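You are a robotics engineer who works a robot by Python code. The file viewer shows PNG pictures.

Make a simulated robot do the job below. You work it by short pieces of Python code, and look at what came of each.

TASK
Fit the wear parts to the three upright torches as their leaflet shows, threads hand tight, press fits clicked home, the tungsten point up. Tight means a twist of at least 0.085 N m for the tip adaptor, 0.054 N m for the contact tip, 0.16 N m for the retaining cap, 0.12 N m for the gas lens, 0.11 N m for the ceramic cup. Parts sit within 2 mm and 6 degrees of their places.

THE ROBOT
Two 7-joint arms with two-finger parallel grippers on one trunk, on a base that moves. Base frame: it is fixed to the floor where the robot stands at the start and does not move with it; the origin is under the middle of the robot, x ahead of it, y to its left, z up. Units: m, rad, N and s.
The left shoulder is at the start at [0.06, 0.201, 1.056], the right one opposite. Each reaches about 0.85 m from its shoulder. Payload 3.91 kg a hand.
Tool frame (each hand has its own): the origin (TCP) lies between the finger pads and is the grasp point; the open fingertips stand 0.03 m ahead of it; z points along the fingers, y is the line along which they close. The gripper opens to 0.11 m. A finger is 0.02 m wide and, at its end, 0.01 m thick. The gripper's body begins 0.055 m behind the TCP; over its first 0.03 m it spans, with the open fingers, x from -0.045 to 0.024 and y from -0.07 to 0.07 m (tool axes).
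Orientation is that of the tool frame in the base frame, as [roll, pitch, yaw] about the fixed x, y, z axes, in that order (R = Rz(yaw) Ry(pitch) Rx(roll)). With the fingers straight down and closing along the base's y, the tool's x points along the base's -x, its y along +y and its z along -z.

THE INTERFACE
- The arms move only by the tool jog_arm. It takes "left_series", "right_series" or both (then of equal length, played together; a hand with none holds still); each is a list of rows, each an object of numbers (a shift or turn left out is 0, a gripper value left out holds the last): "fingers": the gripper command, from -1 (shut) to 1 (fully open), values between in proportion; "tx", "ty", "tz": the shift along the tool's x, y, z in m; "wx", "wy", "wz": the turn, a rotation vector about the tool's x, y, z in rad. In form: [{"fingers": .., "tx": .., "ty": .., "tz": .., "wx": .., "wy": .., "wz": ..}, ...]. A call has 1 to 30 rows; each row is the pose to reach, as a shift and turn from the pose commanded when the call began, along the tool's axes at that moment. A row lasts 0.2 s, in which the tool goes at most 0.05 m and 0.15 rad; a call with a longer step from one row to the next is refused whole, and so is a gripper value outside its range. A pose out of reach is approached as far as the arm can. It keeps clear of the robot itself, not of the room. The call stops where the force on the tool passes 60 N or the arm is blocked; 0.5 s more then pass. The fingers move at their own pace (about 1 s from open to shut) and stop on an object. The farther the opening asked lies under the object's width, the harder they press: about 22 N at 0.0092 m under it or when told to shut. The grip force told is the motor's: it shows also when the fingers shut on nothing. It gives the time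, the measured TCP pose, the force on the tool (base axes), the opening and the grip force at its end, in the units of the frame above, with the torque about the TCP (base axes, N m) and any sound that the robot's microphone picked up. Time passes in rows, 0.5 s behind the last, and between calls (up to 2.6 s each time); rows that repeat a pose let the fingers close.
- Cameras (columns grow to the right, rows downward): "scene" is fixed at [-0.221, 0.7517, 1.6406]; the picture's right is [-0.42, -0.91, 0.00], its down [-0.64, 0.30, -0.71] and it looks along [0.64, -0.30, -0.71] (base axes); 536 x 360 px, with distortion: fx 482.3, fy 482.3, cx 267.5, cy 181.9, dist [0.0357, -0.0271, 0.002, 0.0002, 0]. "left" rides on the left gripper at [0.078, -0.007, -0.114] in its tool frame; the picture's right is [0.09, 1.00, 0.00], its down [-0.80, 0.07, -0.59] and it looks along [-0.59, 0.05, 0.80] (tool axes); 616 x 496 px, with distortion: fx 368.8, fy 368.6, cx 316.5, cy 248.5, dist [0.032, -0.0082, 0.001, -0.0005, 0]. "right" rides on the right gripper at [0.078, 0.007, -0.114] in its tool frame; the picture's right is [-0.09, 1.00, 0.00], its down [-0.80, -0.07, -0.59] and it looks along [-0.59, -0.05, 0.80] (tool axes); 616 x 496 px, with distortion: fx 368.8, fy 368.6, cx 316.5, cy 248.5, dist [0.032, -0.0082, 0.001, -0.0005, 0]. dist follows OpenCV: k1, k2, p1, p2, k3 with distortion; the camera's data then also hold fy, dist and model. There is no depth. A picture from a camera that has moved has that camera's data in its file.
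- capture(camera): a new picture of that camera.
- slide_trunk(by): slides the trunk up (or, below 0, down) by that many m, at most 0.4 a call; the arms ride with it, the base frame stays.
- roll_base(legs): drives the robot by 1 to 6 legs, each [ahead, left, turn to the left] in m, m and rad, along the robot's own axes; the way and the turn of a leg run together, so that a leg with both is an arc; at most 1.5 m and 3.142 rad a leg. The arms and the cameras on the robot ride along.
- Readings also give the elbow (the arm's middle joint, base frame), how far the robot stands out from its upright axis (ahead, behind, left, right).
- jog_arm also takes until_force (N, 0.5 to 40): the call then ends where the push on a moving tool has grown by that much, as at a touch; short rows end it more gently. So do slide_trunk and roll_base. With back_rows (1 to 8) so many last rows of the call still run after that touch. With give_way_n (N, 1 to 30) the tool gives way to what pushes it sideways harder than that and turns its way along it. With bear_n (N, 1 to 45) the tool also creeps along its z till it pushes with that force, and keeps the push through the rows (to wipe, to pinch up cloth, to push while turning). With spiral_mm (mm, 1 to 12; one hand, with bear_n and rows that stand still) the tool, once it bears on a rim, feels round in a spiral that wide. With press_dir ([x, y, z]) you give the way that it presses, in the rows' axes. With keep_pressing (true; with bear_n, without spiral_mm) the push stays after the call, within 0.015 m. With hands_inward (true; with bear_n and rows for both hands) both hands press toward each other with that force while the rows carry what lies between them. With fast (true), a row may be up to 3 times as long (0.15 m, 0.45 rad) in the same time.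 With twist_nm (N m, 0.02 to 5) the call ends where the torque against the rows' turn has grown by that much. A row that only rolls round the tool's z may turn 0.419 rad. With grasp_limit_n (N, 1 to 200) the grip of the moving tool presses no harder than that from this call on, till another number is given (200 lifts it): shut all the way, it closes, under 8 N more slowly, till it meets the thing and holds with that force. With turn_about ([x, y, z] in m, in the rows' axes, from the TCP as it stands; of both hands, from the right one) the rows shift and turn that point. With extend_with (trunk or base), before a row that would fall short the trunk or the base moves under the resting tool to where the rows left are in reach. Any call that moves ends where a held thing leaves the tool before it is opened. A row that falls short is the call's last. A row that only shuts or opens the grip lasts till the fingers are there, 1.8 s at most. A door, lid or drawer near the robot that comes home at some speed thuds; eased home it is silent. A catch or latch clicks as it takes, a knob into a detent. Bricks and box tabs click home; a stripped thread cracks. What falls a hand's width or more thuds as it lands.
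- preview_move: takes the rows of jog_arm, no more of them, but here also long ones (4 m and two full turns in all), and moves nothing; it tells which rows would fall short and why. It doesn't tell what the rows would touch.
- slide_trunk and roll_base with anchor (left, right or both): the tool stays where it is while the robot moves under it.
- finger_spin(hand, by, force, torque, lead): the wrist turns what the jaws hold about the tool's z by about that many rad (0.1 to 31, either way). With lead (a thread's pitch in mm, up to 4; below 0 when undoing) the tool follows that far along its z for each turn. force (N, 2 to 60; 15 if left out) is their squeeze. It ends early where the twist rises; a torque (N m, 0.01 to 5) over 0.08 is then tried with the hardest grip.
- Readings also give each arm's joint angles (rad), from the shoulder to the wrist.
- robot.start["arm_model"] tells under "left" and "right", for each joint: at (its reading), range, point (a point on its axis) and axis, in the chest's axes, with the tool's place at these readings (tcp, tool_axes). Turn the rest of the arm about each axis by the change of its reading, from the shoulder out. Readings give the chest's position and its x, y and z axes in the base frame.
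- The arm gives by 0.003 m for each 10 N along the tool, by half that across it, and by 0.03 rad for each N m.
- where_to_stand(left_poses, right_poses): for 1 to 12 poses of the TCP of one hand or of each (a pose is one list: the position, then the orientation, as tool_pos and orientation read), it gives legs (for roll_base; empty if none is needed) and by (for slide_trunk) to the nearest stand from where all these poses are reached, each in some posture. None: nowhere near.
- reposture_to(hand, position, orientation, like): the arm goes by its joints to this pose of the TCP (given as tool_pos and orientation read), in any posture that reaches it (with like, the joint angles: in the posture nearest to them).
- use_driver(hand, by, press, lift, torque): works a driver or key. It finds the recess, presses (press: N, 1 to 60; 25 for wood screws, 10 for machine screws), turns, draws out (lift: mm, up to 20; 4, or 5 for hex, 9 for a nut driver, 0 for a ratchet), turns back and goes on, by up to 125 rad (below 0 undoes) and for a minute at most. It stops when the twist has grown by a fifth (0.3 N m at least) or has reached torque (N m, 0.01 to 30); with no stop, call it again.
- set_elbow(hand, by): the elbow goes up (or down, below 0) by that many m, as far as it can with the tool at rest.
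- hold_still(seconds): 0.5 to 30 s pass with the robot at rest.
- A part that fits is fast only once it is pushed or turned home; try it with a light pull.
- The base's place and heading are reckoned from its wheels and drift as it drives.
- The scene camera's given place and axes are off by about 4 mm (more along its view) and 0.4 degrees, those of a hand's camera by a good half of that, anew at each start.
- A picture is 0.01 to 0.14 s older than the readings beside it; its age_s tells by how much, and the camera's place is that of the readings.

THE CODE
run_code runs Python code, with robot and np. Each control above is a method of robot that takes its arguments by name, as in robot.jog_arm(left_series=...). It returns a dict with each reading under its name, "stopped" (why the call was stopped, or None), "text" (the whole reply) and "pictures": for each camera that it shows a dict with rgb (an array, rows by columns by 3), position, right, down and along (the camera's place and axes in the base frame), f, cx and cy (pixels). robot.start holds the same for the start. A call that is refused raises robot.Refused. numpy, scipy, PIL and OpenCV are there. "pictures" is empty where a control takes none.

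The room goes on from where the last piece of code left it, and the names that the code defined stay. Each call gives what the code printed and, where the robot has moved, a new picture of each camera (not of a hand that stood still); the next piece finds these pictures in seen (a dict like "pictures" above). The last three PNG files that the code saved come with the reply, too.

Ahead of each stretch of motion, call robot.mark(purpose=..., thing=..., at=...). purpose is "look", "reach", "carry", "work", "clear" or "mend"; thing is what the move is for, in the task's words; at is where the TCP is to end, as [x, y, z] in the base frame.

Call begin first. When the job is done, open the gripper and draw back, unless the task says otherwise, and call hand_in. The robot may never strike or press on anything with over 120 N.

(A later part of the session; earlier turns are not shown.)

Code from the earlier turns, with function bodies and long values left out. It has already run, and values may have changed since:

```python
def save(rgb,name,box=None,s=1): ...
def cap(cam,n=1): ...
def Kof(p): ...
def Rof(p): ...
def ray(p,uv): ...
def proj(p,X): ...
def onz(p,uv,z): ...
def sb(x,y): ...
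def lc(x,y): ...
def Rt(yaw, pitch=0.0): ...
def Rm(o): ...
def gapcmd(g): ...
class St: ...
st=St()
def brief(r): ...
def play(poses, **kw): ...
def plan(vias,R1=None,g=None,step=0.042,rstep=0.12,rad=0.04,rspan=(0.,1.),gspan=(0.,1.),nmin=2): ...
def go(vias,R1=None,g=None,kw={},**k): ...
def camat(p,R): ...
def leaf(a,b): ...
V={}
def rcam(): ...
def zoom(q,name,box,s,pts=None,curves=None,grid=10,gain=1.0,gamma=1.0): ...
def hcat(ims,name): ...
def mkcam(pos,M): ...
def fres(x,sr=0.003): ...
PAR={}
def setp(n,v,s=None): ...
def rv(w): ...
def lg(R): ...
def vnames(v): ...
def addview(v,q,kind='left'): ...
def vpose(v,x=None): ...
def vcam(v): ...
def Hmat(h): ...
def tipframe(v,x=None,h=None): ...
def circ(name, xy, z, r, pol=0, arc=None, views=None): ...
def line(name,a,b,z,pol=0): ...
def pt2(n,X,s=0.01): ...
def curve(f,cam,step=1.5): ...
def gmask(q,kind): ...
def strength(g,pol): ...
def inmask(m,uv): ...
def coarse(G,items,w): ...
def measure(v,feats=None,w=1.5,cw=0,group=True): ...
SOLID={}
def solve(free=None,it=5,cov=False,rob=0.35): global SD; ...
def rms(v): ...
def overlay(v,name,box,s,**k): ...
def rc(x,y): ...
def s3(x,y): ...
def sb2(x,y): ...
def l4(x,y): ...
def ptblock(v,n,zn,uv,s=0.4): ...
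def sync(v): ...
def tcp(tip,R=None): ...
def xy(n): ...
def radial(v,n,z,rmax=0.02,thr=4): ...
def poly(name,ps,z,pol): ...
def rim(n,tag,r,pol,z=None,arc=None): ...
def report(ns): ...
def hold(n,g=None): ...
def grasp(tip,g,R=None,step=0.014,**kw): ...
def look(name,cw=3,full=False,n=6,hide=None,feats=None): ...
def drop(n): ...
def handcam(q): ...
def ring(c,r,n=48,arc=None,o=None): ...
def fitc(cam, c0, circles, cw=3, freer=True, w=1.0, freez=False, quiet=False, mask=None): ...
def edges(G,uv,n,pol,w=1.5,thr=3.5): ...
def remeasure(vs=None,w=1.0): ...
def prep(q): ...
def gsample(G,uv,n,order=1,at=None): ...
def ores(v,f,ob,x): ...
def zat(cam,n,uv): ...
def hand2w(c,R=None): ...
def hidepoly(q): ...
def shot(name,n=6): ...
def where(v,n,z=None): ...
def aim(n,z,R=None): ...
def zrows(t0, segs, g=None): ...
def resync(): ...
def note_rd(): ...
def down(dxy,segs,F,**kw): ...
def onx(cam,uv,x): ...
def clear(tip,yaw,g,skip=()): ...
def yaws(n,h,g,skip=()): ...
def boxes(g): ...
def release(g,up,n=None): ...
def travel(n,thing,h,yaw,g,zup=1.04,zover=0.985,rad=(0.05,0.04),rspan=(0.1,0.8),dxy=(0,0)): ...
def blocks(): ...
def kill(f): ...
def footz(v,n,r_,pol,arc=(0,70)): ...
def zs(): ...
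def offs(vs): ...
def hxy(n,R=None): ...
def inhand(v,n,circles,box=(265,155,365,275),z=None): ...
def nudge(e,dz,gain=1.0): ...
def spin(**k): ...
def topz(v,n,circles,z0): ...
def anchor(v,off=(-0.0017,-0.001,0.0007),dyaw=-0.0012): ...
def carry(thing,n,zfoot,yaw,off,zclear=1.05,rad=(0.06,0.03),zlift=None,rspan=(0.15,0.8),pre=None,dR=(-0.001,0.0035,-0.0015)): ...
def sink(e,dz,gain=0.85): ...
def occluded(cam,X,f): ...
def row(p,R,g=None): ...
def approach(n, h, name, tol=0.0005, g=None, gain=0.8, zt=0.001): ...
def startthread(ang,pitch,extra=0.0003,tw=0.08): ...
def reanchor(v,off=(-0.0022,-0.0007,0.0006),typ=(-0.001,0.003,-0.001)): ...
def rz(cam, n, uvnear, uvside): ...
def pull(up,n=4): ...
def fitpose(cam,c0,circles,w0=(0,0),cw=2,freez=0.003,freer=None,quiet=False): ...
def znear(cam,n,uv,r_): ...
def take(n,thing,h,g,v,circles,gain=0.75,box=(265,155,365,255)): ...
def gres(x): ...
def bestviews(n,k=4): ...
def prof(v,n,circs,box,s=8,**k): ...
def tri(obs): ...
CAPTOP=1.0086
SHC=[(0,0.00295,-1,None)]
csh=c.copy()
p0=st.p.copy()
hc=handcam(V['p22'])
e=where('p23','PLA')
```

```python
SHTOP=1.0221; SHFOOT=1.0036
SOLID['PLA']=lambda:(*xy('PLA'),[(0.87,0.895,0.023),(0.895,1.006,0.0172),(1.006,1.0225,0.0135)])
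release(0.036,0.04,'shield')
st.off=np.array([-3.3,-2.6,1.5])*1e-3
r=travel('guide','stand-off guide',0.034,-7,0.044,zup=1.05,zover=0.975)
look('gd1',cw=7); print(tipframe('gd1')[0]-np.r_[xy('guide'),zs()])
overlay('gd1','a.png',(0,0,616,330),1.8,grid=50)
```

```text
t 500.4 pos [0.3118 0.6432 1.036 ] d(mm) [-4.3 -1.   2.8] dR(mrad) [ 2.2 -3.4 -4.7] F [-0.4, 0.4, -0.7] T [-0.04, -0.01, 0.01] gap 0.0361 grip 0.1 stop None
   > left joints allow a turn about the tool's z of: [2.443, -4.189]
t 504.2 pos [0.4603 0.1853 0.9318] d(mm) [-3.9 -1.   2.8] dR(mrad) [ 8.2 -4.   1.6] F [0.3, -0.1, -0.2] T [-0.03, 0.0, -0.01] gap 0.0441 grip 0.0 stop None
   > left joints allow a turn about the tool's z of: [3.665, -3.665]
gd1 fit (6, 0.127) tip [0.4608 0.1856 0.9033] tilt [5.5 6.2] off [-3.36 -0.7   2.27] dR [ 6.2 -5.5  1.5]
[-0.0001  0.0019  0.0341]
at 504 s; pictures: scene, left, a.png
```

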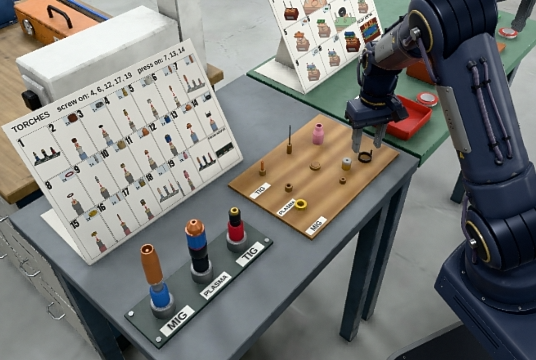

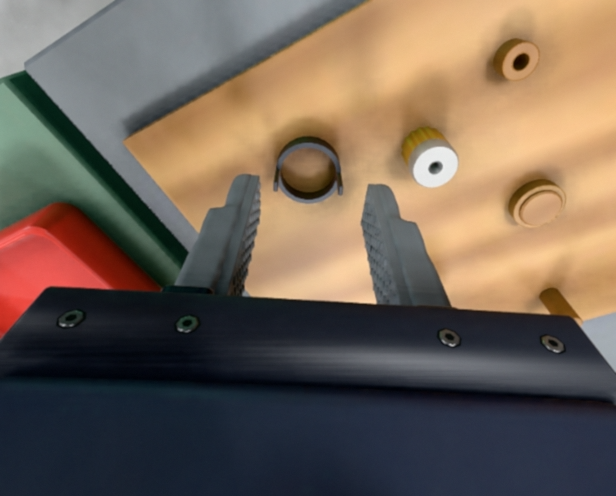

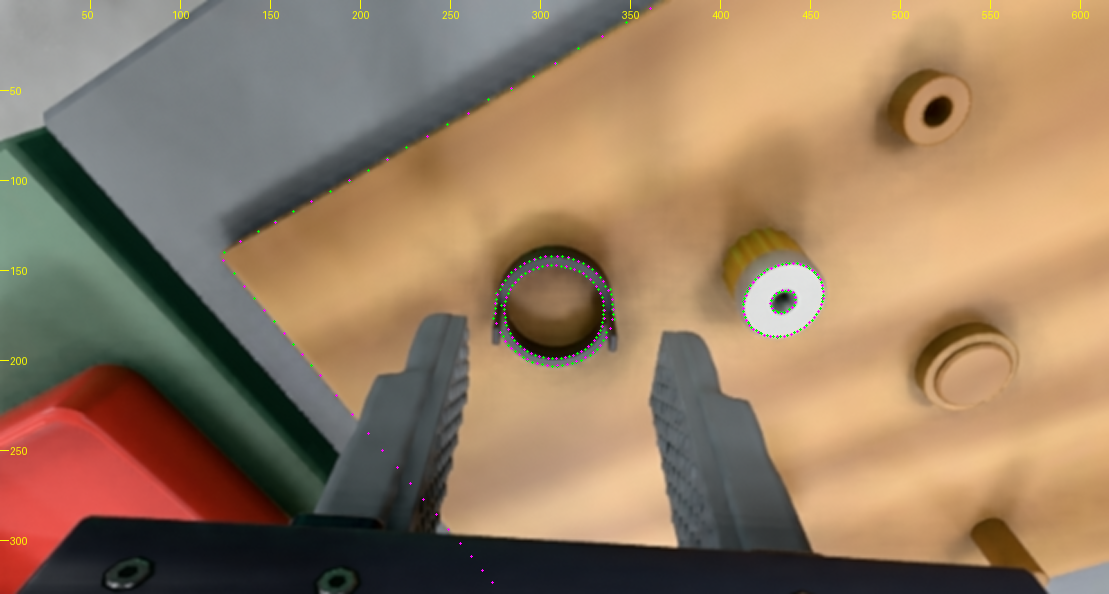

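```python
robot.mark(purpose='reach',thing='stand-off guide',at=tcp([*xy('guide'),zs()+0.0027]).tolist())
st.off+=np.array([0.0003,-0.0003,0])
e=approach('guide',0.0027,'gd2',g=0.021,tol=0.0012,zt=0.0008)
drop('guide'); look('gd3',cw=3); p,R=tipframe('gd3'); h=p[2]-zs(); print('tip over tray',h)
GDC=[(0,0.01372,-1,None),(0,0.01609,1,None)]
c=inhand('gd3','guide',GDC,box=(255,140,370,255))
```

```text
t 506.3 pos [0.461  0.1831 0.901 ] d(mm) [-2.9 -1.4  3.4] dR(mrad) [ 8.2 -4.  -0.4] F [-0.3, -0.6, -0.3] T [0.0, 0.0, 0.01] gap 0.0441 grip 0.0 stop None
   > left joints allow a turn about the tool's z of: [3.665, -3.665]
gd2 fit (6, 0.121) tip [0.4618 0.1845 0.8727] tilt [4.1 6.1] off [-2.16 -0.    3.01] dR [ 6.1 -4.1  0.9]
  off by [0.9  1.   0.73]
t 507.2 pos [0.4612 0.1832 0.9005] d(mm) [-2.  -0.5  3.4] dR(mrad) [ 8.2 -4.   1.6] F [-0.3, -0.3, -0.7] T [0.02, -0.01, -0.01] gap 0.0317 grip 21.6 stop None
   > left joints allow a turn about the tool's z of: [3.665, -3.665]
gd3 fit (4, 0.095) tip [0.4613 0.1841 0.8717] tilt [4.  6.1] off [-1.95  0.45  2.63] dR [ 6.1 -4.   1.3]
tip over tray 0.002467987628664292
  expected [-0.29 -0.46  6.13]
  circle at [-0.23  0.07  6.13] r [13.71 16.13] n [62, 30] med mm 0.037
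at 507 s; pictures: scene, left, a.png
```

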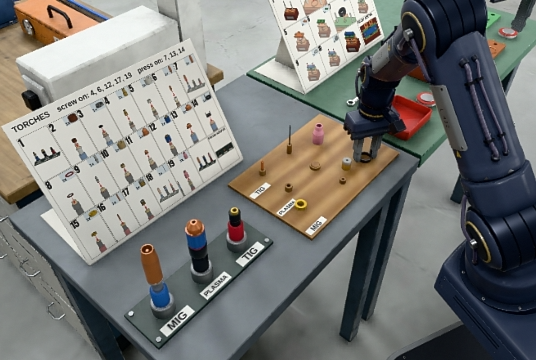

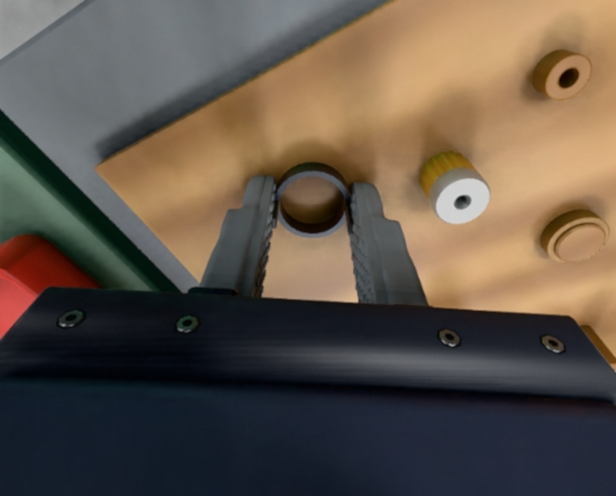

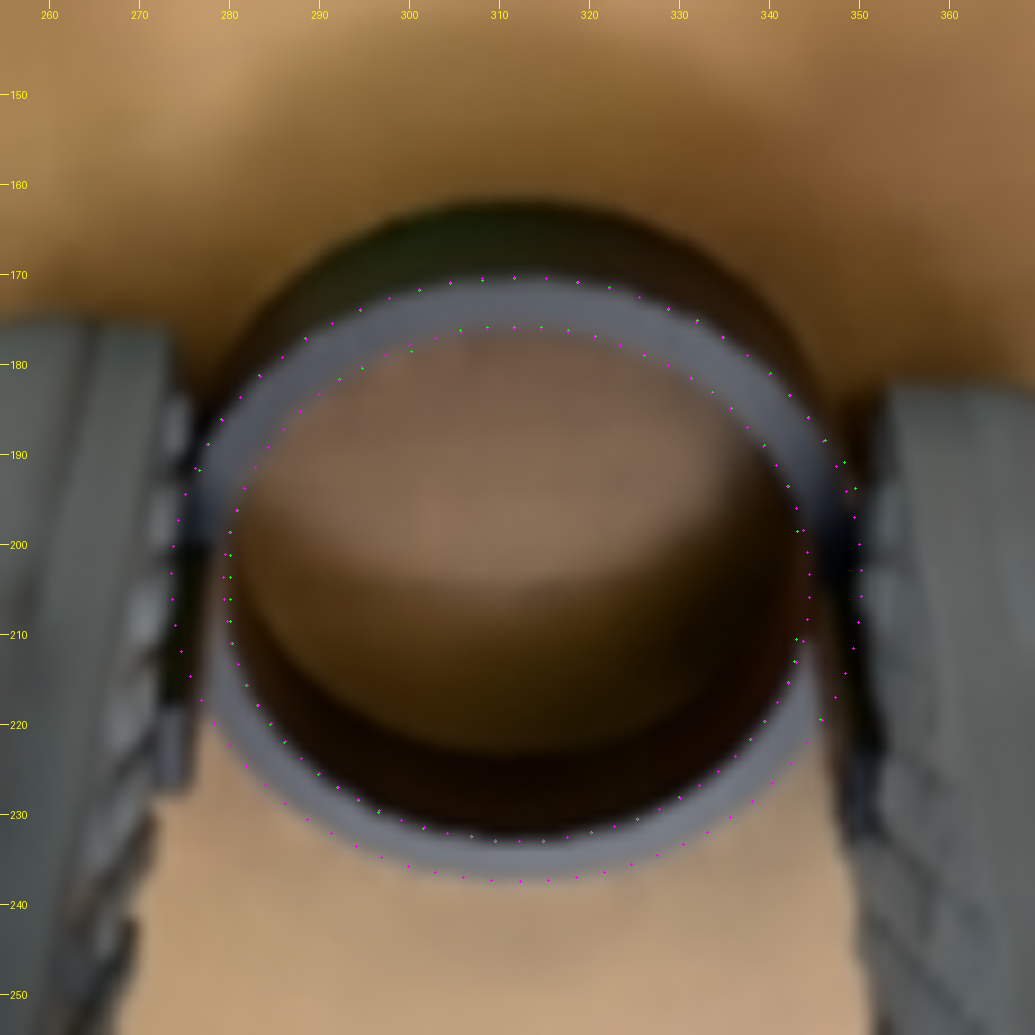

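```python
hc=handcam(V['gd3']); zl=0.023-h
La,Lb=onz(hc,(273.7,223),zl),onz(hc,(350.3,228),zl); ang=np.degrees(np.arctan2(*(Lb-La)[1::-1])); print(La,Lb,ang)
rowdir=np.degrees(np.arctan2(*(xy('MIG')-xy('TIG'))[::-1])); yw=(rowdir-ang+90)%180-90; print(rowdir,yw)
assert 15<yw<35
st.held=(np.array([c[0],c[1],-h]),[(0,0.0086,0.0161)])
cgd=c.copy()
r=carry('stand-off guide','PLA',1.026,yw,(-3.0,-1.0,3.2),zclear=1.05,zlift=1.01,dR=(0.005,-0.0045,-0.004))
look('p24',cw=4); e=where('p24','PLA'); print('foot z',e[2]+PAR['PLA.z'])
hc=handcam(V['p24']); x=fitpose(hc,cgd,GDC)
overlay('p24','a.png',(0,0,616,330),1.8,grid=50)
```

```text
[ 0.0003 -0.0148  0.0205] [0.0002 0.0152 0.0205] 90.25728724237639
114.23742575479972 23.980138512423324
t 512.0 pos [0.3133 0.6434 1.0595] d(mm) [-2.7 -0.6  6.2] dR(mrad) [ 0.6 -5.2 -6.9] F [0.2, 0.2, -0.7] T [-0.01, 0.0, 0.0] gap 0.0317 grip 22.3 stop None
   > left joints allow a turn about the tool's z of: [2.443, -4.189]
p24 fit (22, 0.079) tip [0.3129 0.6437 1.0299] tilt [5.2 0.7] off [-3.11 -0.33  4.66] dR [ 0.7 -5.2 -7.7]
  part foot from PLA [-0.11  0.66 45.54]
foot z 1.0274637128179214
  centre [0.05 0.07 5.65] tilt deg [-0.2 -0.6] r [13.72 16.09] med 0.055
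at 512 s; pictures: scene, left, a.png
```

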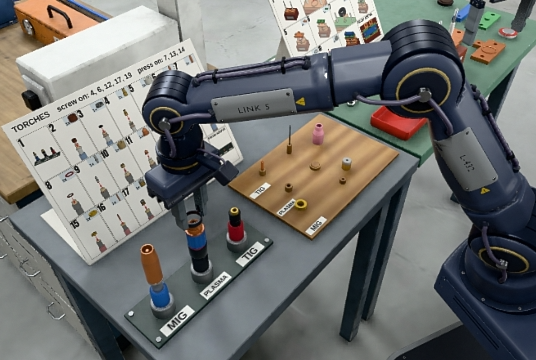

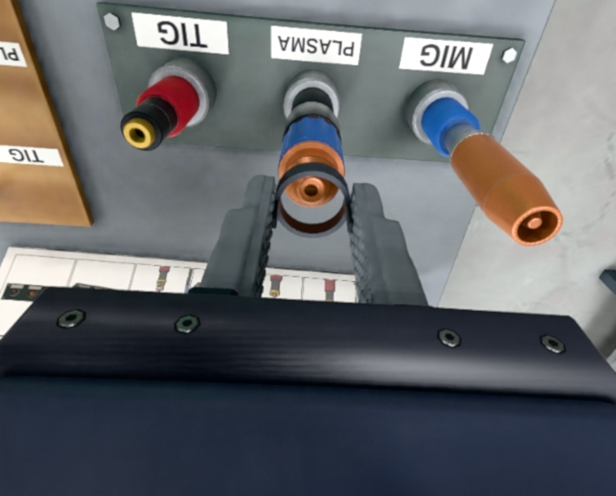

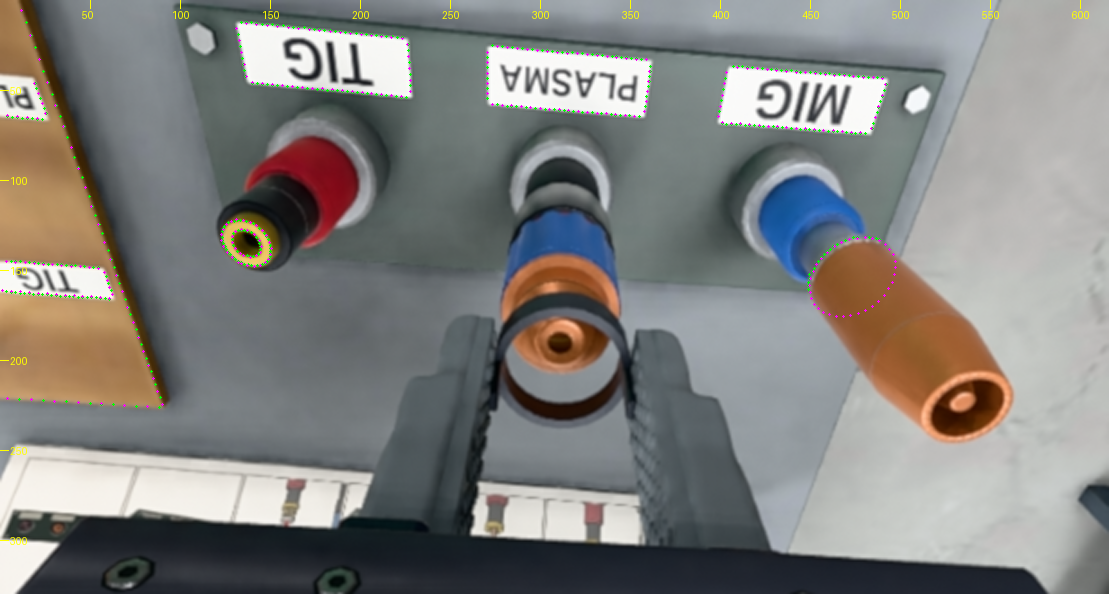

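```python
r=sink(e,0.0105,0.7)
look('p25',cw=3); e=where('p25','PLA'); print('foot z',e[2]+PAR['PLA.z'])
zoom(V['p25'],'a.png',(240,100,390,260),6)
```

```text
t 513.0 pos [0.3135 0.6424 1.0471] d(mm) [-2.5 -1.2  4.3] dR(mrad) [ 0.6 -5.2 -6.9] F [-0.5, 0.5, -0.6] T [0.02, -0.01, 0.01] gap 0.0317 grip 22.1 stop None
   > left joints allow a turn about the tool's z of: [2.443, -4.189]
p25 fit (21, 0.067) tip [0.3141 0.6428 1.0192] tilt [ 5.2 -0.1] off [-1.96 -0.83  4.47] dR [-0.1 -5.2 -7.8]
  part foot from PLA [ 1.11 -0.3  34.85]
foot z 1.0167735300070169
at 513 s; pictures: scene, left, a.png
```

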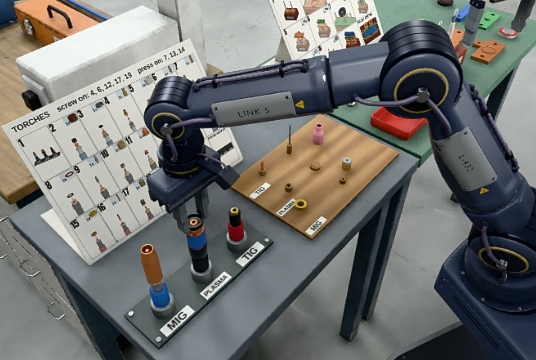

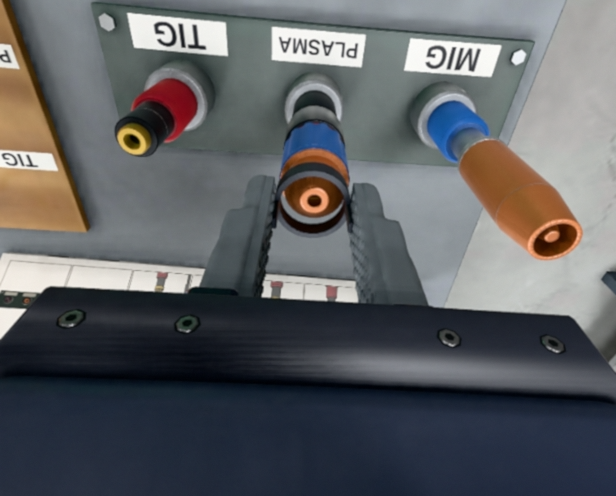

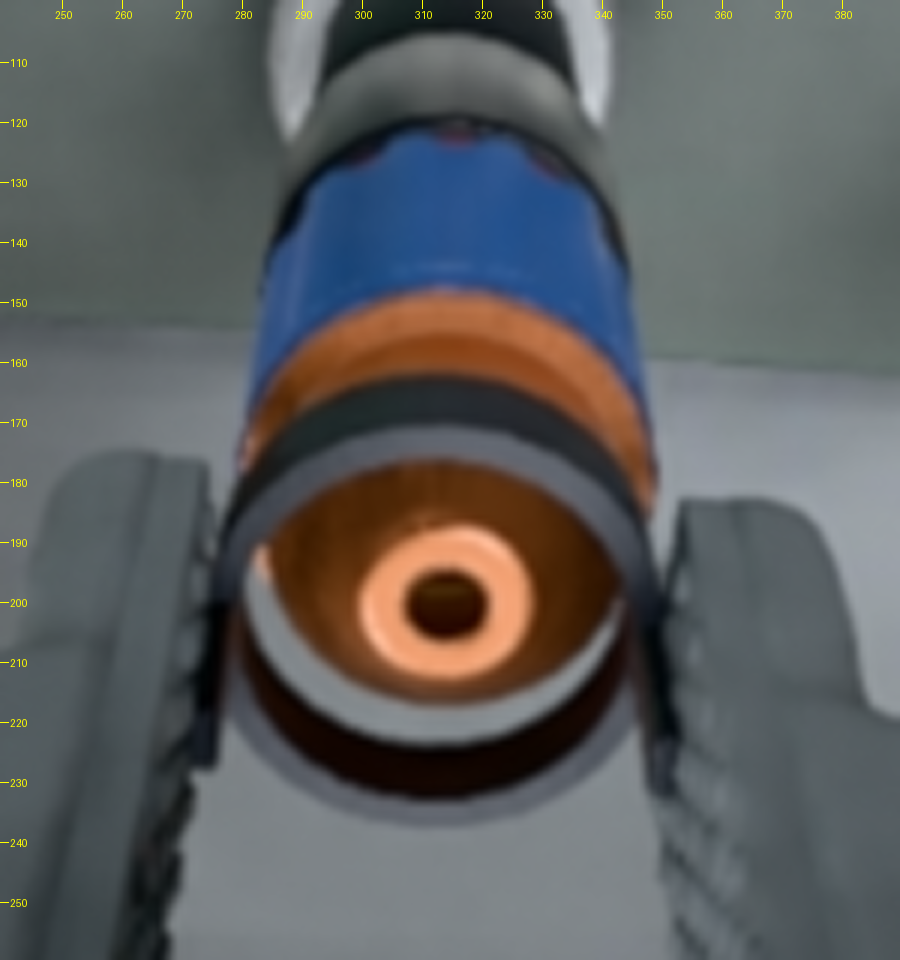

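```python
r=down((-0.00075,0.00015),[(0.018,0.001)],6)
look('p26',cw=3); e=where('p26','PLA'); print('foot z',e[2]+PAR['PLA.z'])
hc=handcam(V['p26']); x=fitpose(hc,cgd,GDC)
zoom(V['p26'],'a.png',(240,100,390,260),6)
```

```text
t 516.5 pos [0.3125 0.642  1.0367] d(mm) [-3.5 -1.6 -6.1] dR(mrad) [ 7.4 -5.4  0.1] F [1.5, 1.7, -0.6] T [0.06, 0.02, -0.02] gap 0.0317 grip 21.8 stop stopped in row 15 (left hand): the force on the tool changed by as much as was asked; the commanded pose now lies on the row's line, as far along as the tool got
   > left joints allow a turn about the tool's z of: [2.443, -4.189]
   > heard: snap
   > stopped in row 15 (left hand): the force on the tool changed by as much as was asked; the commanded pose now lies on the row's line, as far along as the tool got
p26 fit (20, 0.068) tip [0.3128 0.6431 1.0081] tilt [6.2 7.4] off [-2.44 -0.63  3.74] dR [ 7.4 -6.2  0.1]
  part foot from PLA [-0.11  0.06 23.71]
foot z 1.0056348877095418
  centre [-0.89  0.01  7.85] tilt deg [-1.  -2.3] r [13.72 16.09] med 0.113
at 516 s; pictures: scene, left, a.png
```

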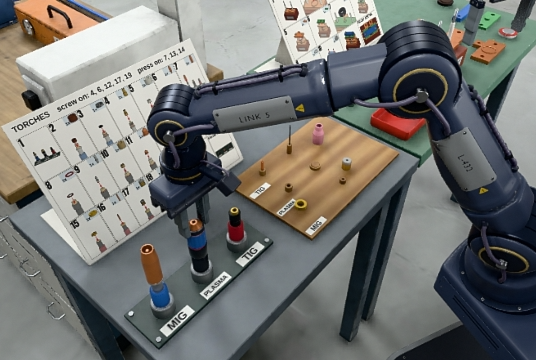

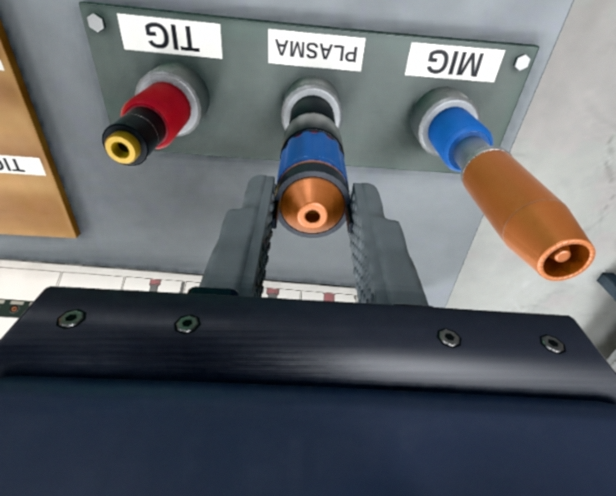

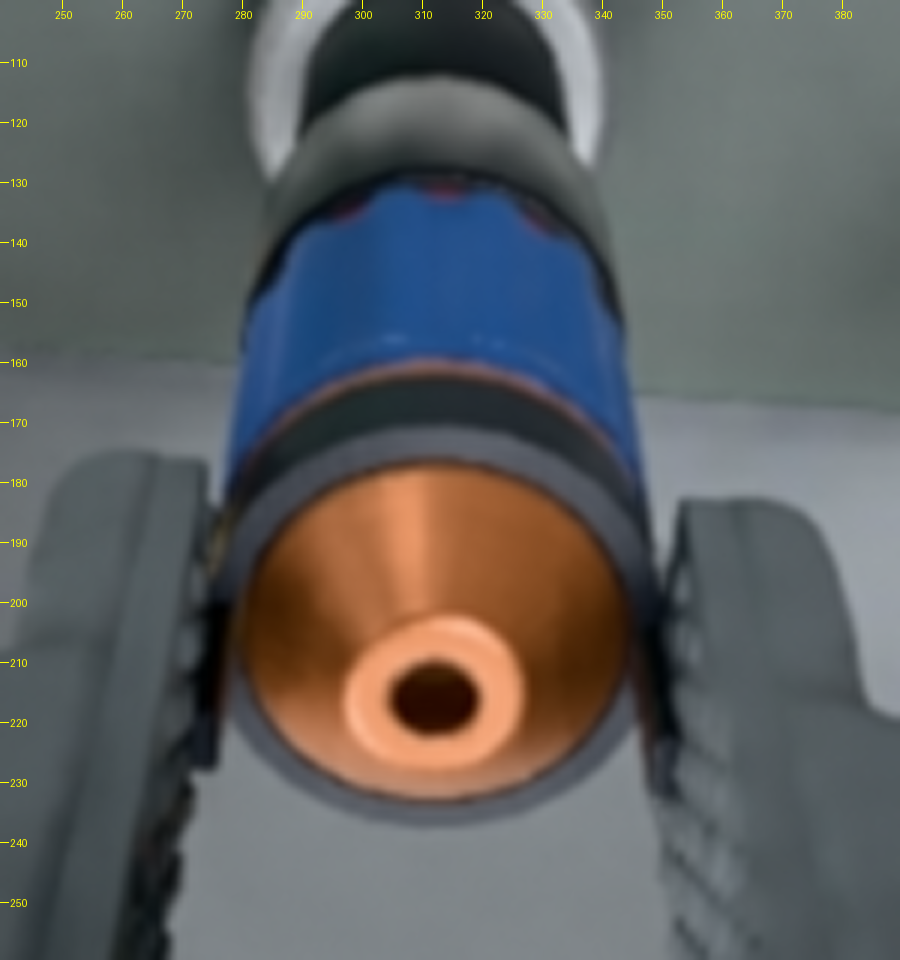

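```python
robot.mark(purpose='work',thing='stand-off guide',at=(st.p-[0,0,0.001]).tolist())
p0=st.p.copy()
r=play([(p0-[0,0,d],st.R,None) for d in (0.002,0.004,0.005,0.005)])
look('p27',cw=3); e=where('p27','PLA'); print('foot z',e[2]+PAR['PLA.z'])
r=pull(0.005+0.0018,n=3)
look('p28',cw=3); e=where('p28','PLA'); print('foot z',e[2]+PAR['PLA.z'])
z,cam=topz('p28','PLA',SHC,1.022)
hcat([zoom(V[v],None,(250,130,380,250),6) for v in ('p27','p28')],'a.png')
yaws('gask',0.002,0.04)
```

```text
t 517.3 pos [0.3124 0.6419 1.0366] d(mm) [-2.9 -1.8  9.2] dR(mrad) [ 8.3 -7.3  0.1] F [1.1, 1.2, 8.3] T [0.01, 0.1, -0.04] gap 0.0317 grip 22.6 stop None
   > left joints allow a turn about the tool's z of: [2.443, -4.189]
   > heard: pop
p27 fit (20, 0.063) tip [0.3128 0.643  1.008 ] tilt [7.6 9.8] off [-2.51 -0.71  8.61] dR [ 9.8 -7.6  0.1]
  part foot from PLA [-0.18 -0.01 23.59]
foot z 1.005513437372349
t 518.2 pos [0.312  0.642  1.0375] d(mm) [-3.3 -1.7  3.3] dR(mrad) [ 5.2 -5.3  3.1] F [0.0, -0.5, -0.1] T [0.02, -0.03, 0.0] gap 0.0317 grip 22.5 stop None
   > left joints allow a turn about the tool's z of: [2.443, -4.189]
p28 fit (20, 0.075) tip [0.3131 0.6428 1.0097] tilt [5.9 4.5] off [-2.13 -0.97  3.53] dR [ 4.5 -5.9  0.8]
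  part foot from PLA [ 0.2  -0.29 25.3 ]
foot z 1.0072289633111036
  circle at [ 313.92  643.27 1022.  ] r [2.98] n [23] med mm 0.036
  top at 1.02389 side miss mm [ 0.17 -0.31]
gask [(-120, 78.0, 'collet'), (-105, 68.3, 'collet'), (-90, 66.5, 'collet'), (-75, 69.2, 'collet'), (-60, 65.5, 'collet'), (-45, 59.5, 'collet'), (-30, 63.2, 'collet'), (-15, 75.7, 'collet'), (0, 80.3, 'TIG'), (15, 83.4, 'TIG'), (30, 76.5, 'TIG'), (45, 70.6, 'TIG'), (60, 62.7, 'collet'), (75, 59.6, 'collet'), (90, 66.0, 'collet'), (105, 69.2, 'collet'), (120, 66.4, 'collet')]
at 518 s; pictures: scene, a.png
```

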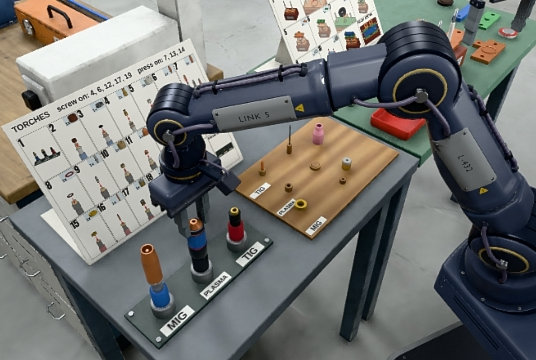

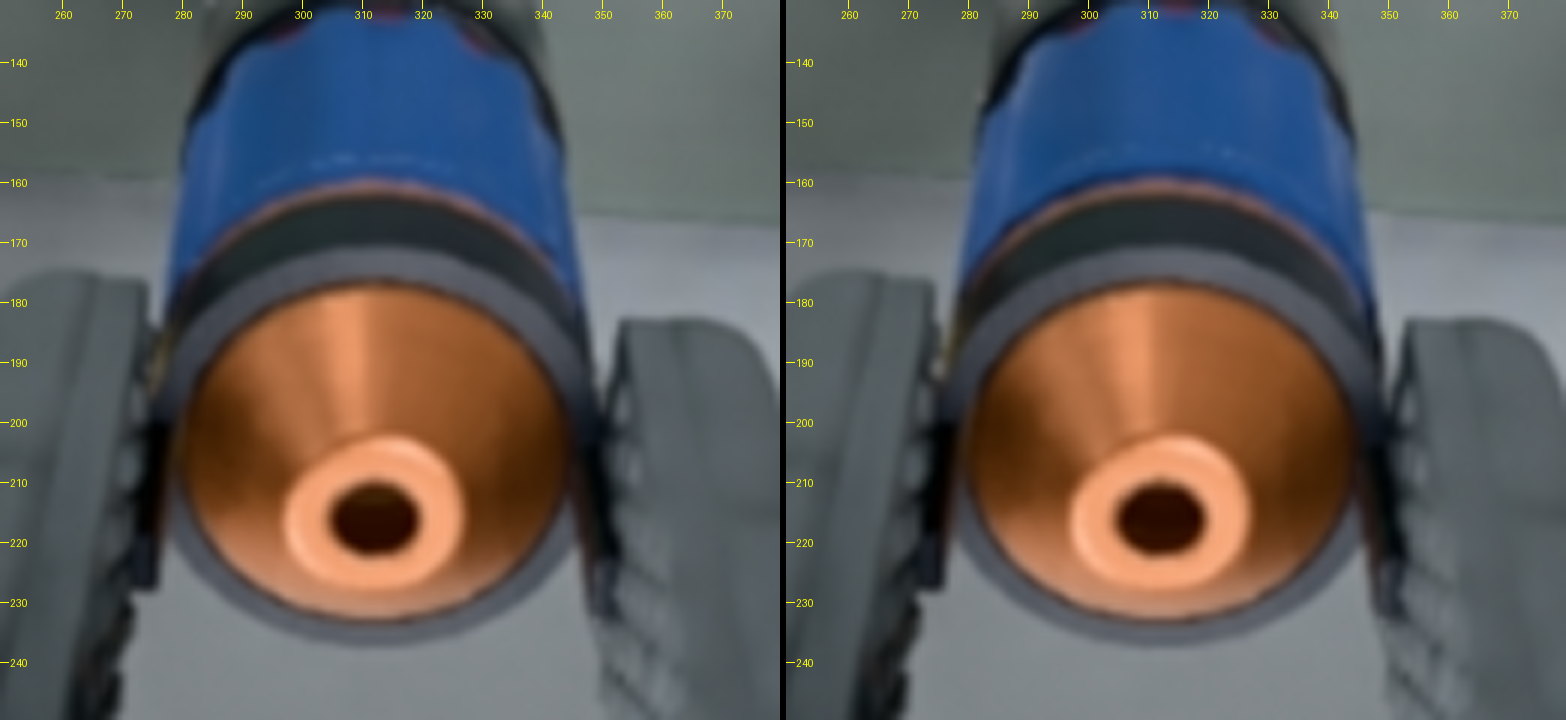

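```python
robot.mark(purpose='mend',thing='shield',at=(st.p+[0,0,0.007]).tolist())
R1=rv([0.001,0.0062,0])@st.R; p0=st.p.copy()
t=p0+[0.0,0.0001,0.007]
r=play([(p0+(t-p0)*f,rv(np.array([0.001,0.0062,0])*f)@st.R,None) for f in (0.35,0.75,1.0)])
look('p29',cw=3); e=where('p29','PLA'); print('guide foot z',e[2]+PAR['PLA.z'],'shield foot over ring',e[2]+PAR['PLA.z']-0.002-CAPTOP)
hc=handcam(V['p29']); 
for v in ('p26','p27','p28','p29'):
    fitc(handcam(V[v]),[-0.0002,0,0.0141],SHC)
zoom(V['p29'],'a.png',(240,100,390,260),6)
```

```text
t 519.3 pos [0.3112 0.6424 1.0458] d(mm) [-4.1 -1.4  4.6] dR(mrad) [ 8.6 -4.1  2. ] F [-0.9, 0.0, 0.4] T [-0.01, 0.02, 0.0] gap 0.0317 grip 22.0 stop None
   > left joints allow a turn about the tool's z of: [2.443, -4.189]
p29 fit (21, 0.081) tip [0.3121 0.6429 1.0169] tilt [-2.3  9.1] off [-3.02 -0.96  3.72] dR [ 8.1 -3.9  0.4]
  part foot from PLA [-0.89 -0.14 32.5 ]
guide foot z 1.014425464979919 shield foot over ring 0.00382546497991898
  circle at [-0.14  0.07 14.1 ] r [2.95] n [23] med mm 0.035
  circle at [-0.12  0.09 14.1 ] r [2.95] n [23] med mm 0.037
  circle at [-0.1   0.09 14.1 ] r [2.93] n [23] med mm 0.036
  circle at [-0.18  0.07 14.1 ] r [3.] n [24] med mm 0.039
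at 519 s; pictures: scene, left, a.png
```

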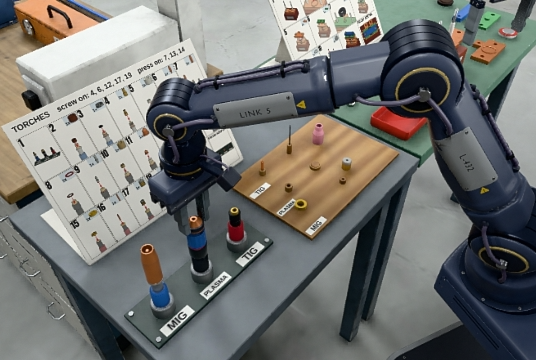

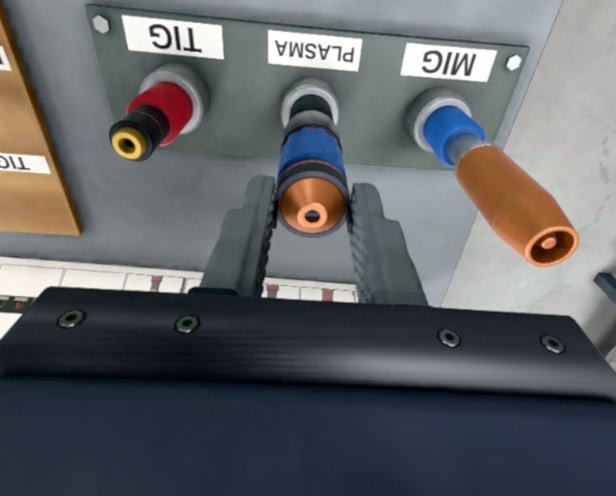

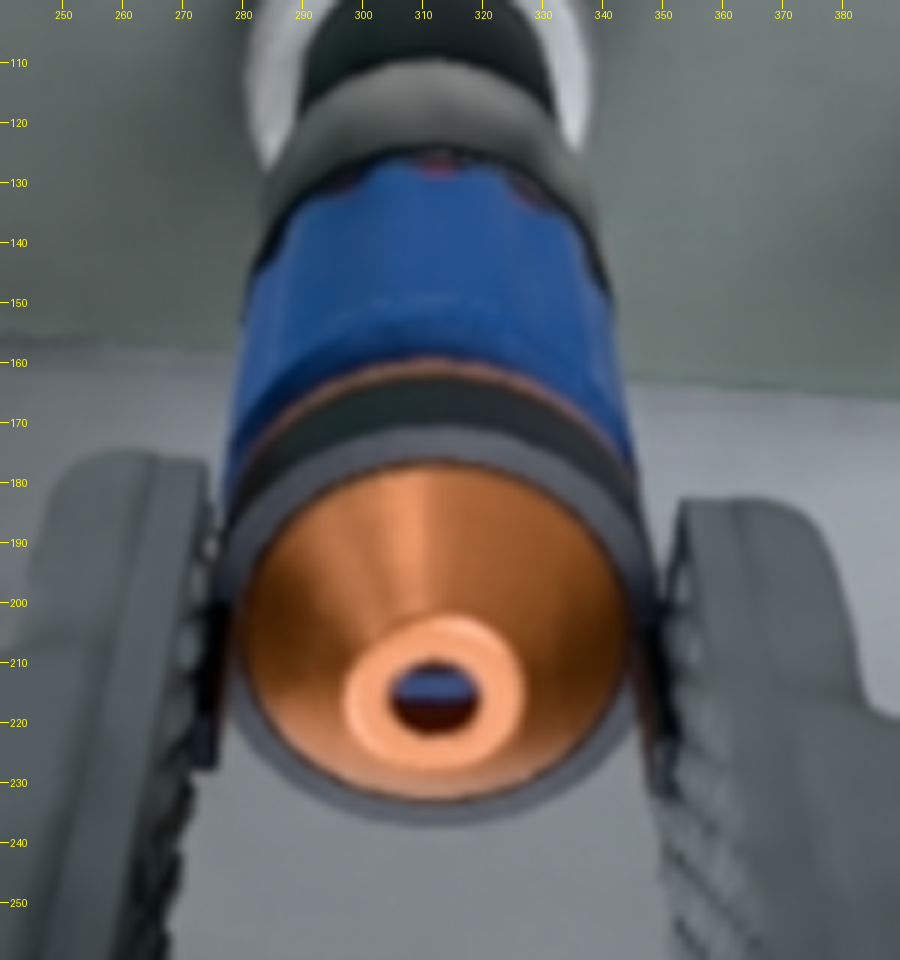

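```python
robot.mark(purpose='mend',thing='shield',at=(st.p-[0,0,0.009]).tolist())
r=down((0.0003,0.0001),[(0.015,0.001)],5)
look('p30',cw=3); e=where('p30','PLA'); print('guide foot z',e[2]+PAR['PLA.z'])
def moment(r,L=0.0305):
    F=np.array(r['left_contact_force']); T=np.array(r['left_torque']); return np.round(T-np.cross([0,0,-L],F),3)
print('moment at part',moment(r))
z,cam=topz('p30','PLA',SHC,1.022)
```

```text
t 522.4 pos [0.313  0.6412 1.036 ] d(mm) [-2.3 -2.6 -5.2] dR(mrad) [ 5.8 -5.3  2. ] F [-0.2, 0.0, 2.3] T [-0.01, -0.01, 0.03] gap 0.0317 grip 21.4 stop stopped in row 13 (left hand): the force on the tool changed by as much as was asked; the commanded pose now lies on the row's line, as far along as the tool got
   > left joints allow a turn about the tool's z of: [2.443, -4.189]
   > stopped in row 13 (left hand): the force on the tool changed by as much as was asked; the commanded pose now lies on the row's line, as far along as the tool got
p30 fit (20, 0.078) tip [0.3128 0.6429 1.008 ] tilt [-2.4  8.6] off [-2.59 -1.1   4.67] dR [ 7.6 -3.8  0.7]
  part foot from PLA [-0.16 -0.18 23.64]
guide foot z 1.00557269768443
moment at part [-0.01  -0.016  0.03 ]
  circle at [ 312.74  642.8  1022.  ] r [2.95] n [23] med mm 0.025
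  top at 1.02184 side miss mm [ 0.1  -0.18]
at 522 s; pictures: scene, left
```

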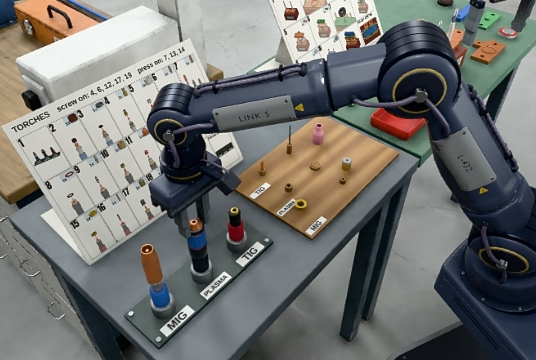

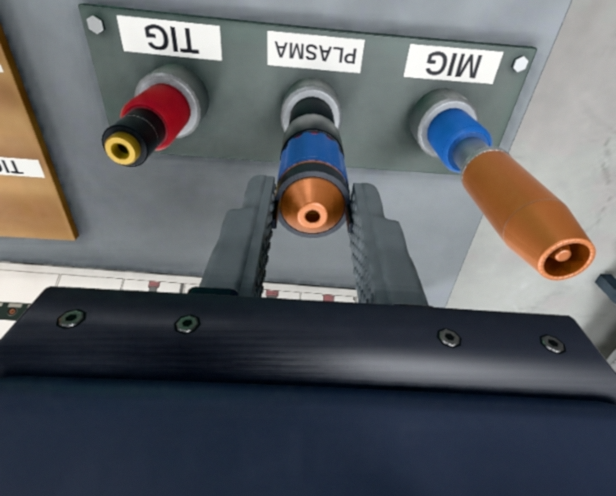

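```python
p0=st.p.copy()
r=play([(p0-[0,0,d],st.R,None) for d in (0.0012,0.0024,0.0036,0.0048,0.0048)])
look('p31',cw=3); e=where('p31','PLA'); print('guide foot z',e[2]+PAR['PLA.z'])
print('moment at part',moment(r))
z,cam=topz('p31','PLA',SHC,1.022)
```

```text
t 523.5 pos [0.3129 0.6411 1.0359] d(mm) [-2.7 -2.8  9.3] dR(mrad) [10.2 -7.8  1.1] F [-0.3, 0.8, 10.2] T [-0.04, -0.03, 0.01] gap 0.0317 grip 22.0 stop None
   > left joints allow a turn about the tool's z of: [2.443, -4.189]
p31 fit (20, 0.079) tip [0.3129 0.6428 1.008 ] tilt [ 2.6 11.4] off [-2.54 -1.19  9.41] dR [10.4 -8.8  0.8]
  part foot from PLA [-0.1  -0.26 23.58]
guide foot z 1.0055060691538682
moment at part [-0.064 -0.039  0.01 ]
  circle at [ 312.69  642.67 1022.  ] r [2.96] n [23] med mm 0.024
  top at 1.02168 side miss mm [ 0.14 -0.26]
at 524 s; pictures: scene
```

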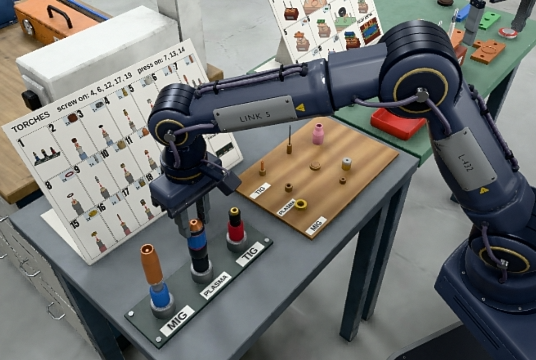

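```python
r=pull(0.0057+0.0022,n=3)
look('p32',cw=3); e=where('p32','PLA'); print('guide foot z',e[2]+PAR['PLA.z'])
z,cam=topz('p32','PLA',SHC,1.023)
```

```text
t 524.5 pos [0.3138 0.6413 1.0385] d(mm) [-1.8 -2.6  4. ] dR(mrad) [ 9.9 -4.6  1. ] F [-0.6, 2.6, -1.9] T [0.09, 0.0, 0.0] gap 0.0317 grip 21.9 stop None
   > left joints allow a turn about the tool's z of: [2.443, -4.189]
p32 fit (20, 0.076) tip [0.313  0.6426 1.0103] tilt [-2.7 10.4] off [-2.44 -1.38  3.79] dR [ 9.4 -3.5  1. ]
  part foot from PLA [-0.01 -0.46 25.86]
guide foot z 1.0077876410006925
  circle at [ 313.59  642.91 1023.  ] r [2.97] n [23] med mm 0.038
  top at 1.02414 side miss mm [ 0.26 -0.46]
at 525 s; pictures: scene
```

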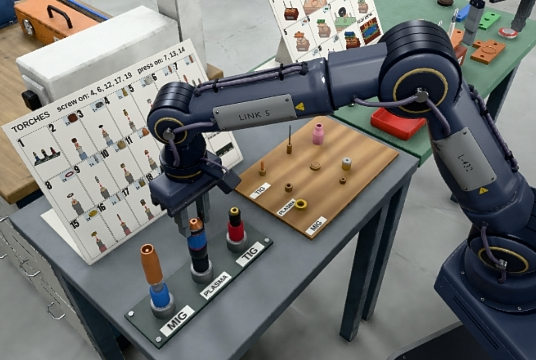

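```python
robot.mark(purpose='mend',thing='shield',at=(st.p+[0,0,0.028]).tolist())
p0=st.p.copy()
r=play([(p0+[0,0.0005,z],st.R,None) for z in (0.003,0.009,0.017,0.024,0.028)])
look('p33',cw=4); e=where('p33','PLA'); print('guide foot z',e[2]+PAR['PLA.z'])
fitc(handcam(V['p33']),[-0.0002,0,0.0141],SHC)
z,cam=topz('p33','PLA',[(0,0.00773,-1,(-60,60)),(0,0.01028,1,(-60,60))],1.0086)
zoom(V['p33'],'a.png',(240,80,390,260),6)
```

```text
t 525.8 pos [0.3119 0.6431 1.0671] d(mm) [-3.7 -1.3  4.6] dR(mrad) [ 7.2 -5.9  1. ] F [-1.0, 0.5, -0.6] T [-0.03, -0.02, 0.01] gap 0.0317 grip 22.2 stop None
   > left joints allow a turn about the tool's z of: [2.443, -4.189]
p33 fit (23, 0.076) tip [0.3124 0.6432 1.0393] tilt [-1.9  8.7] off [-3.01 -1.27  4.83] dR [ 7.7 -4.3  0.5]
  part foot from PLA [-0.57  0.15 54.91]
guide foot z 1.0368335429686997
  circle at [-0.32  0.04 14.1 ] r [3.13] n [25] med mm 0.041
  circle at [ 312.91  643.12 1008.6 ] r [ 7.85 10.4 ] n [21, 24] med mm 0.043
  top at 1.00907 side miss mm [ 0.   -0.01]
at 526 s; pictures: scene, left, a.png
```

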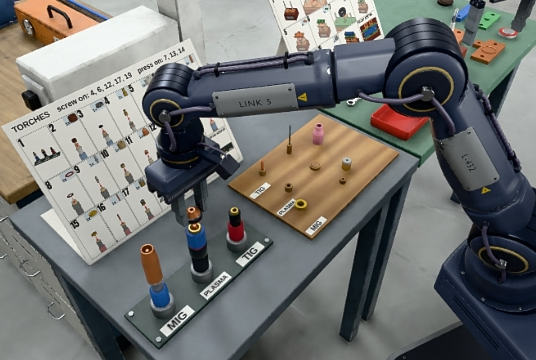

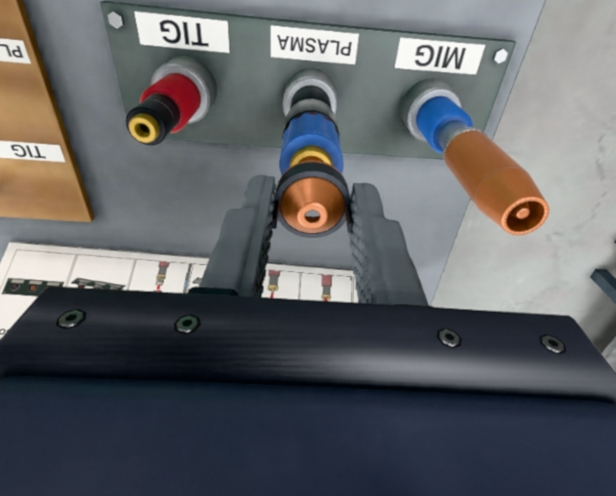

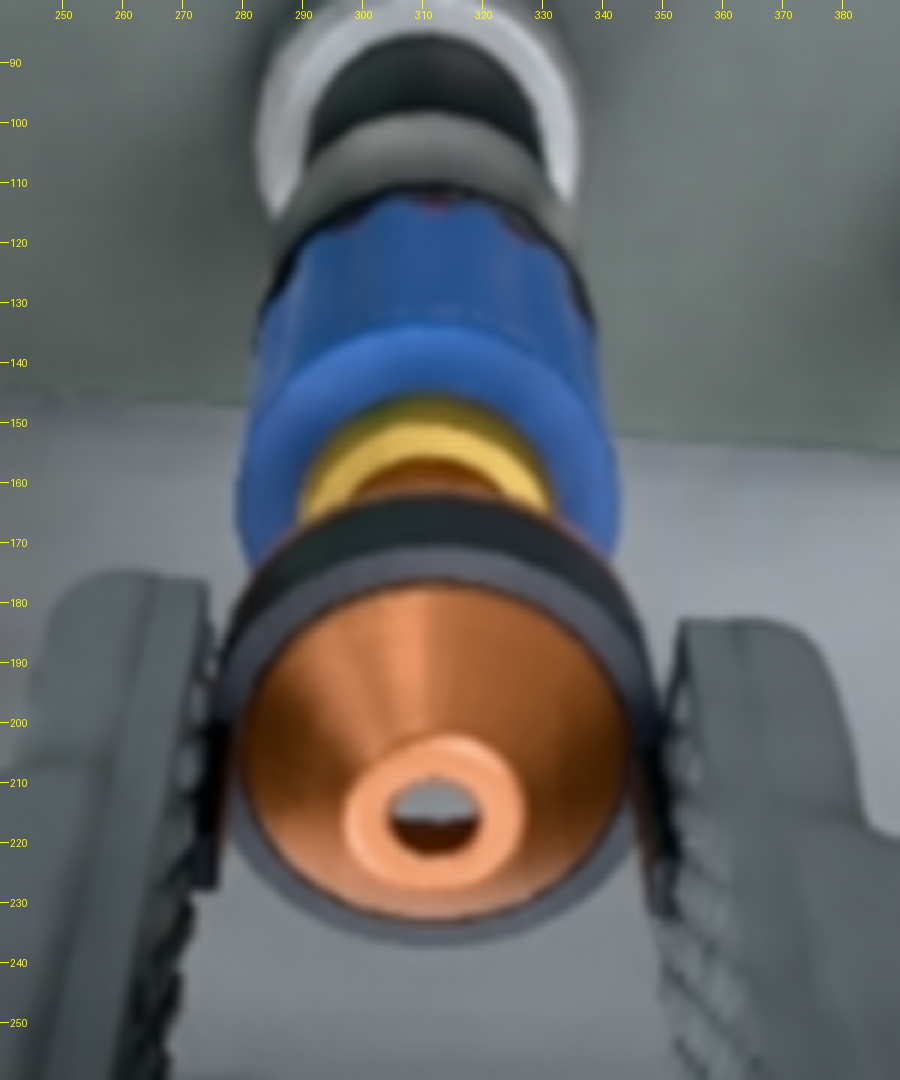

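```python
robot.mark(purpose='mend',thing='shield',at=(st.p-[0,0,0.031]).tolist())
p0=st.p.copy(); t=p0+[0.0,0.0001,-0.023]; w=np.array([-0.0015,-0.002,0]); R0_=st.R.copy()
r=play([(p0+(t-p0)*f,rv(w*f)@R0_,None) for f in (0.2,0.5,0.78,0.94,1.0)])
look('p34',cw=3); e=where('p34','PLA'); print('guide foot z',e[2]+PAR['PLA.z'])
```

```text
t 527.1 pos [0.312  0.6424 1.044 ] d(mm) [-3.6 -2.1  4.5] dR(mrad) [ 8.7 -3.9  1.1] F [0.2, 1.2, -0.5] T [-0.01, 0.0, 0.01] gap 0.0317 grip 22.4 stop None
   > left joints allow a turn about the tool's z of: [2.443, -4.189]
p34 fit (21, 0.076) tip [0.3119 0.6433 1.0161] tilt [-1.8  8.8] off [-3.54 -1.2   4.65] dR [ 9.3 -2.4  0.4]
  part foot from PLA [-1.05  0.28 31.73]
guide foot z 1.0136567071993017
at 527 s; pictures: scene, left
```

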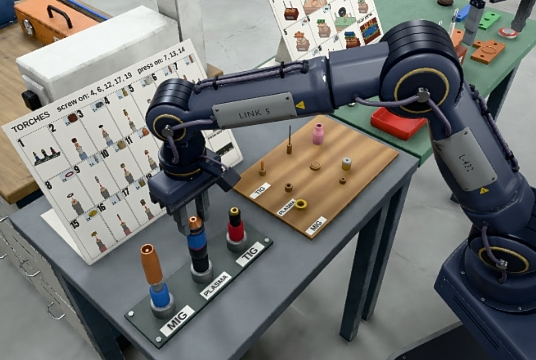

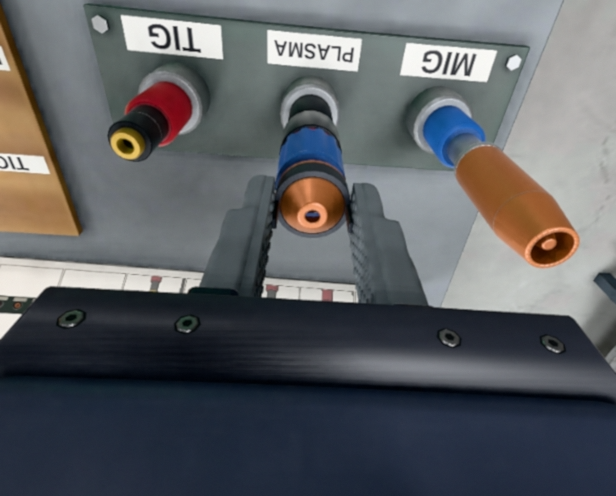

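```python
r=down((0.0007,-0.0001),[(0.014,0.001)],5)
look('p35',cw=3); e=where('p35','PLA'); print('guide foot z',e[2]+PAR['PLA.z'])
print('moment at part',moment(r))
z,cam=topz('p35','PLA',SHC,1.022)
```

```text
t 530.0 pos [0.3122 0.6443 1.0361] d(mm) [-3.4 -0.2 -3.4] dR(mrad) [ 5.9 -5.1  1.1] F [-1.9, -1.2, 1.2] T [-0.02, 0.03, -0.03] gap 0.0317 grip 21.8 stop stopped in row 12 (left hand): the force on the tool changed by as much as was asked; the commanded pose now lies on the row's line, as far along as the tool got
   > left joints allow a turn about the tool's z of: [2.443, -4.189]
   > stopped in row 12 (left hand): the force on the tool changed by as much as was asked; the commanded pose now lies on the row's line, as far along as the tool got
p35 fit (20, 0.07) tip [0.3133 0.6435 1.008 ] tilt [1.5 3.4] off [-2.85 -0.88  4.47] dR [ 3.9 -5.7  1.1]
  part foot from PLA [ 0.35  0.48 23.64]
guide foot z 1.0055667091212732
moment at part [ 0.017 -0.028 -0.03 ]
  circle at [ 313.22  643.53 1022.  ] r [2.95] n [23] med mm 0.039
  top at 1.02311 side miss mm [-0.1   0.18]
at 530 s; pictures: scene, left
```

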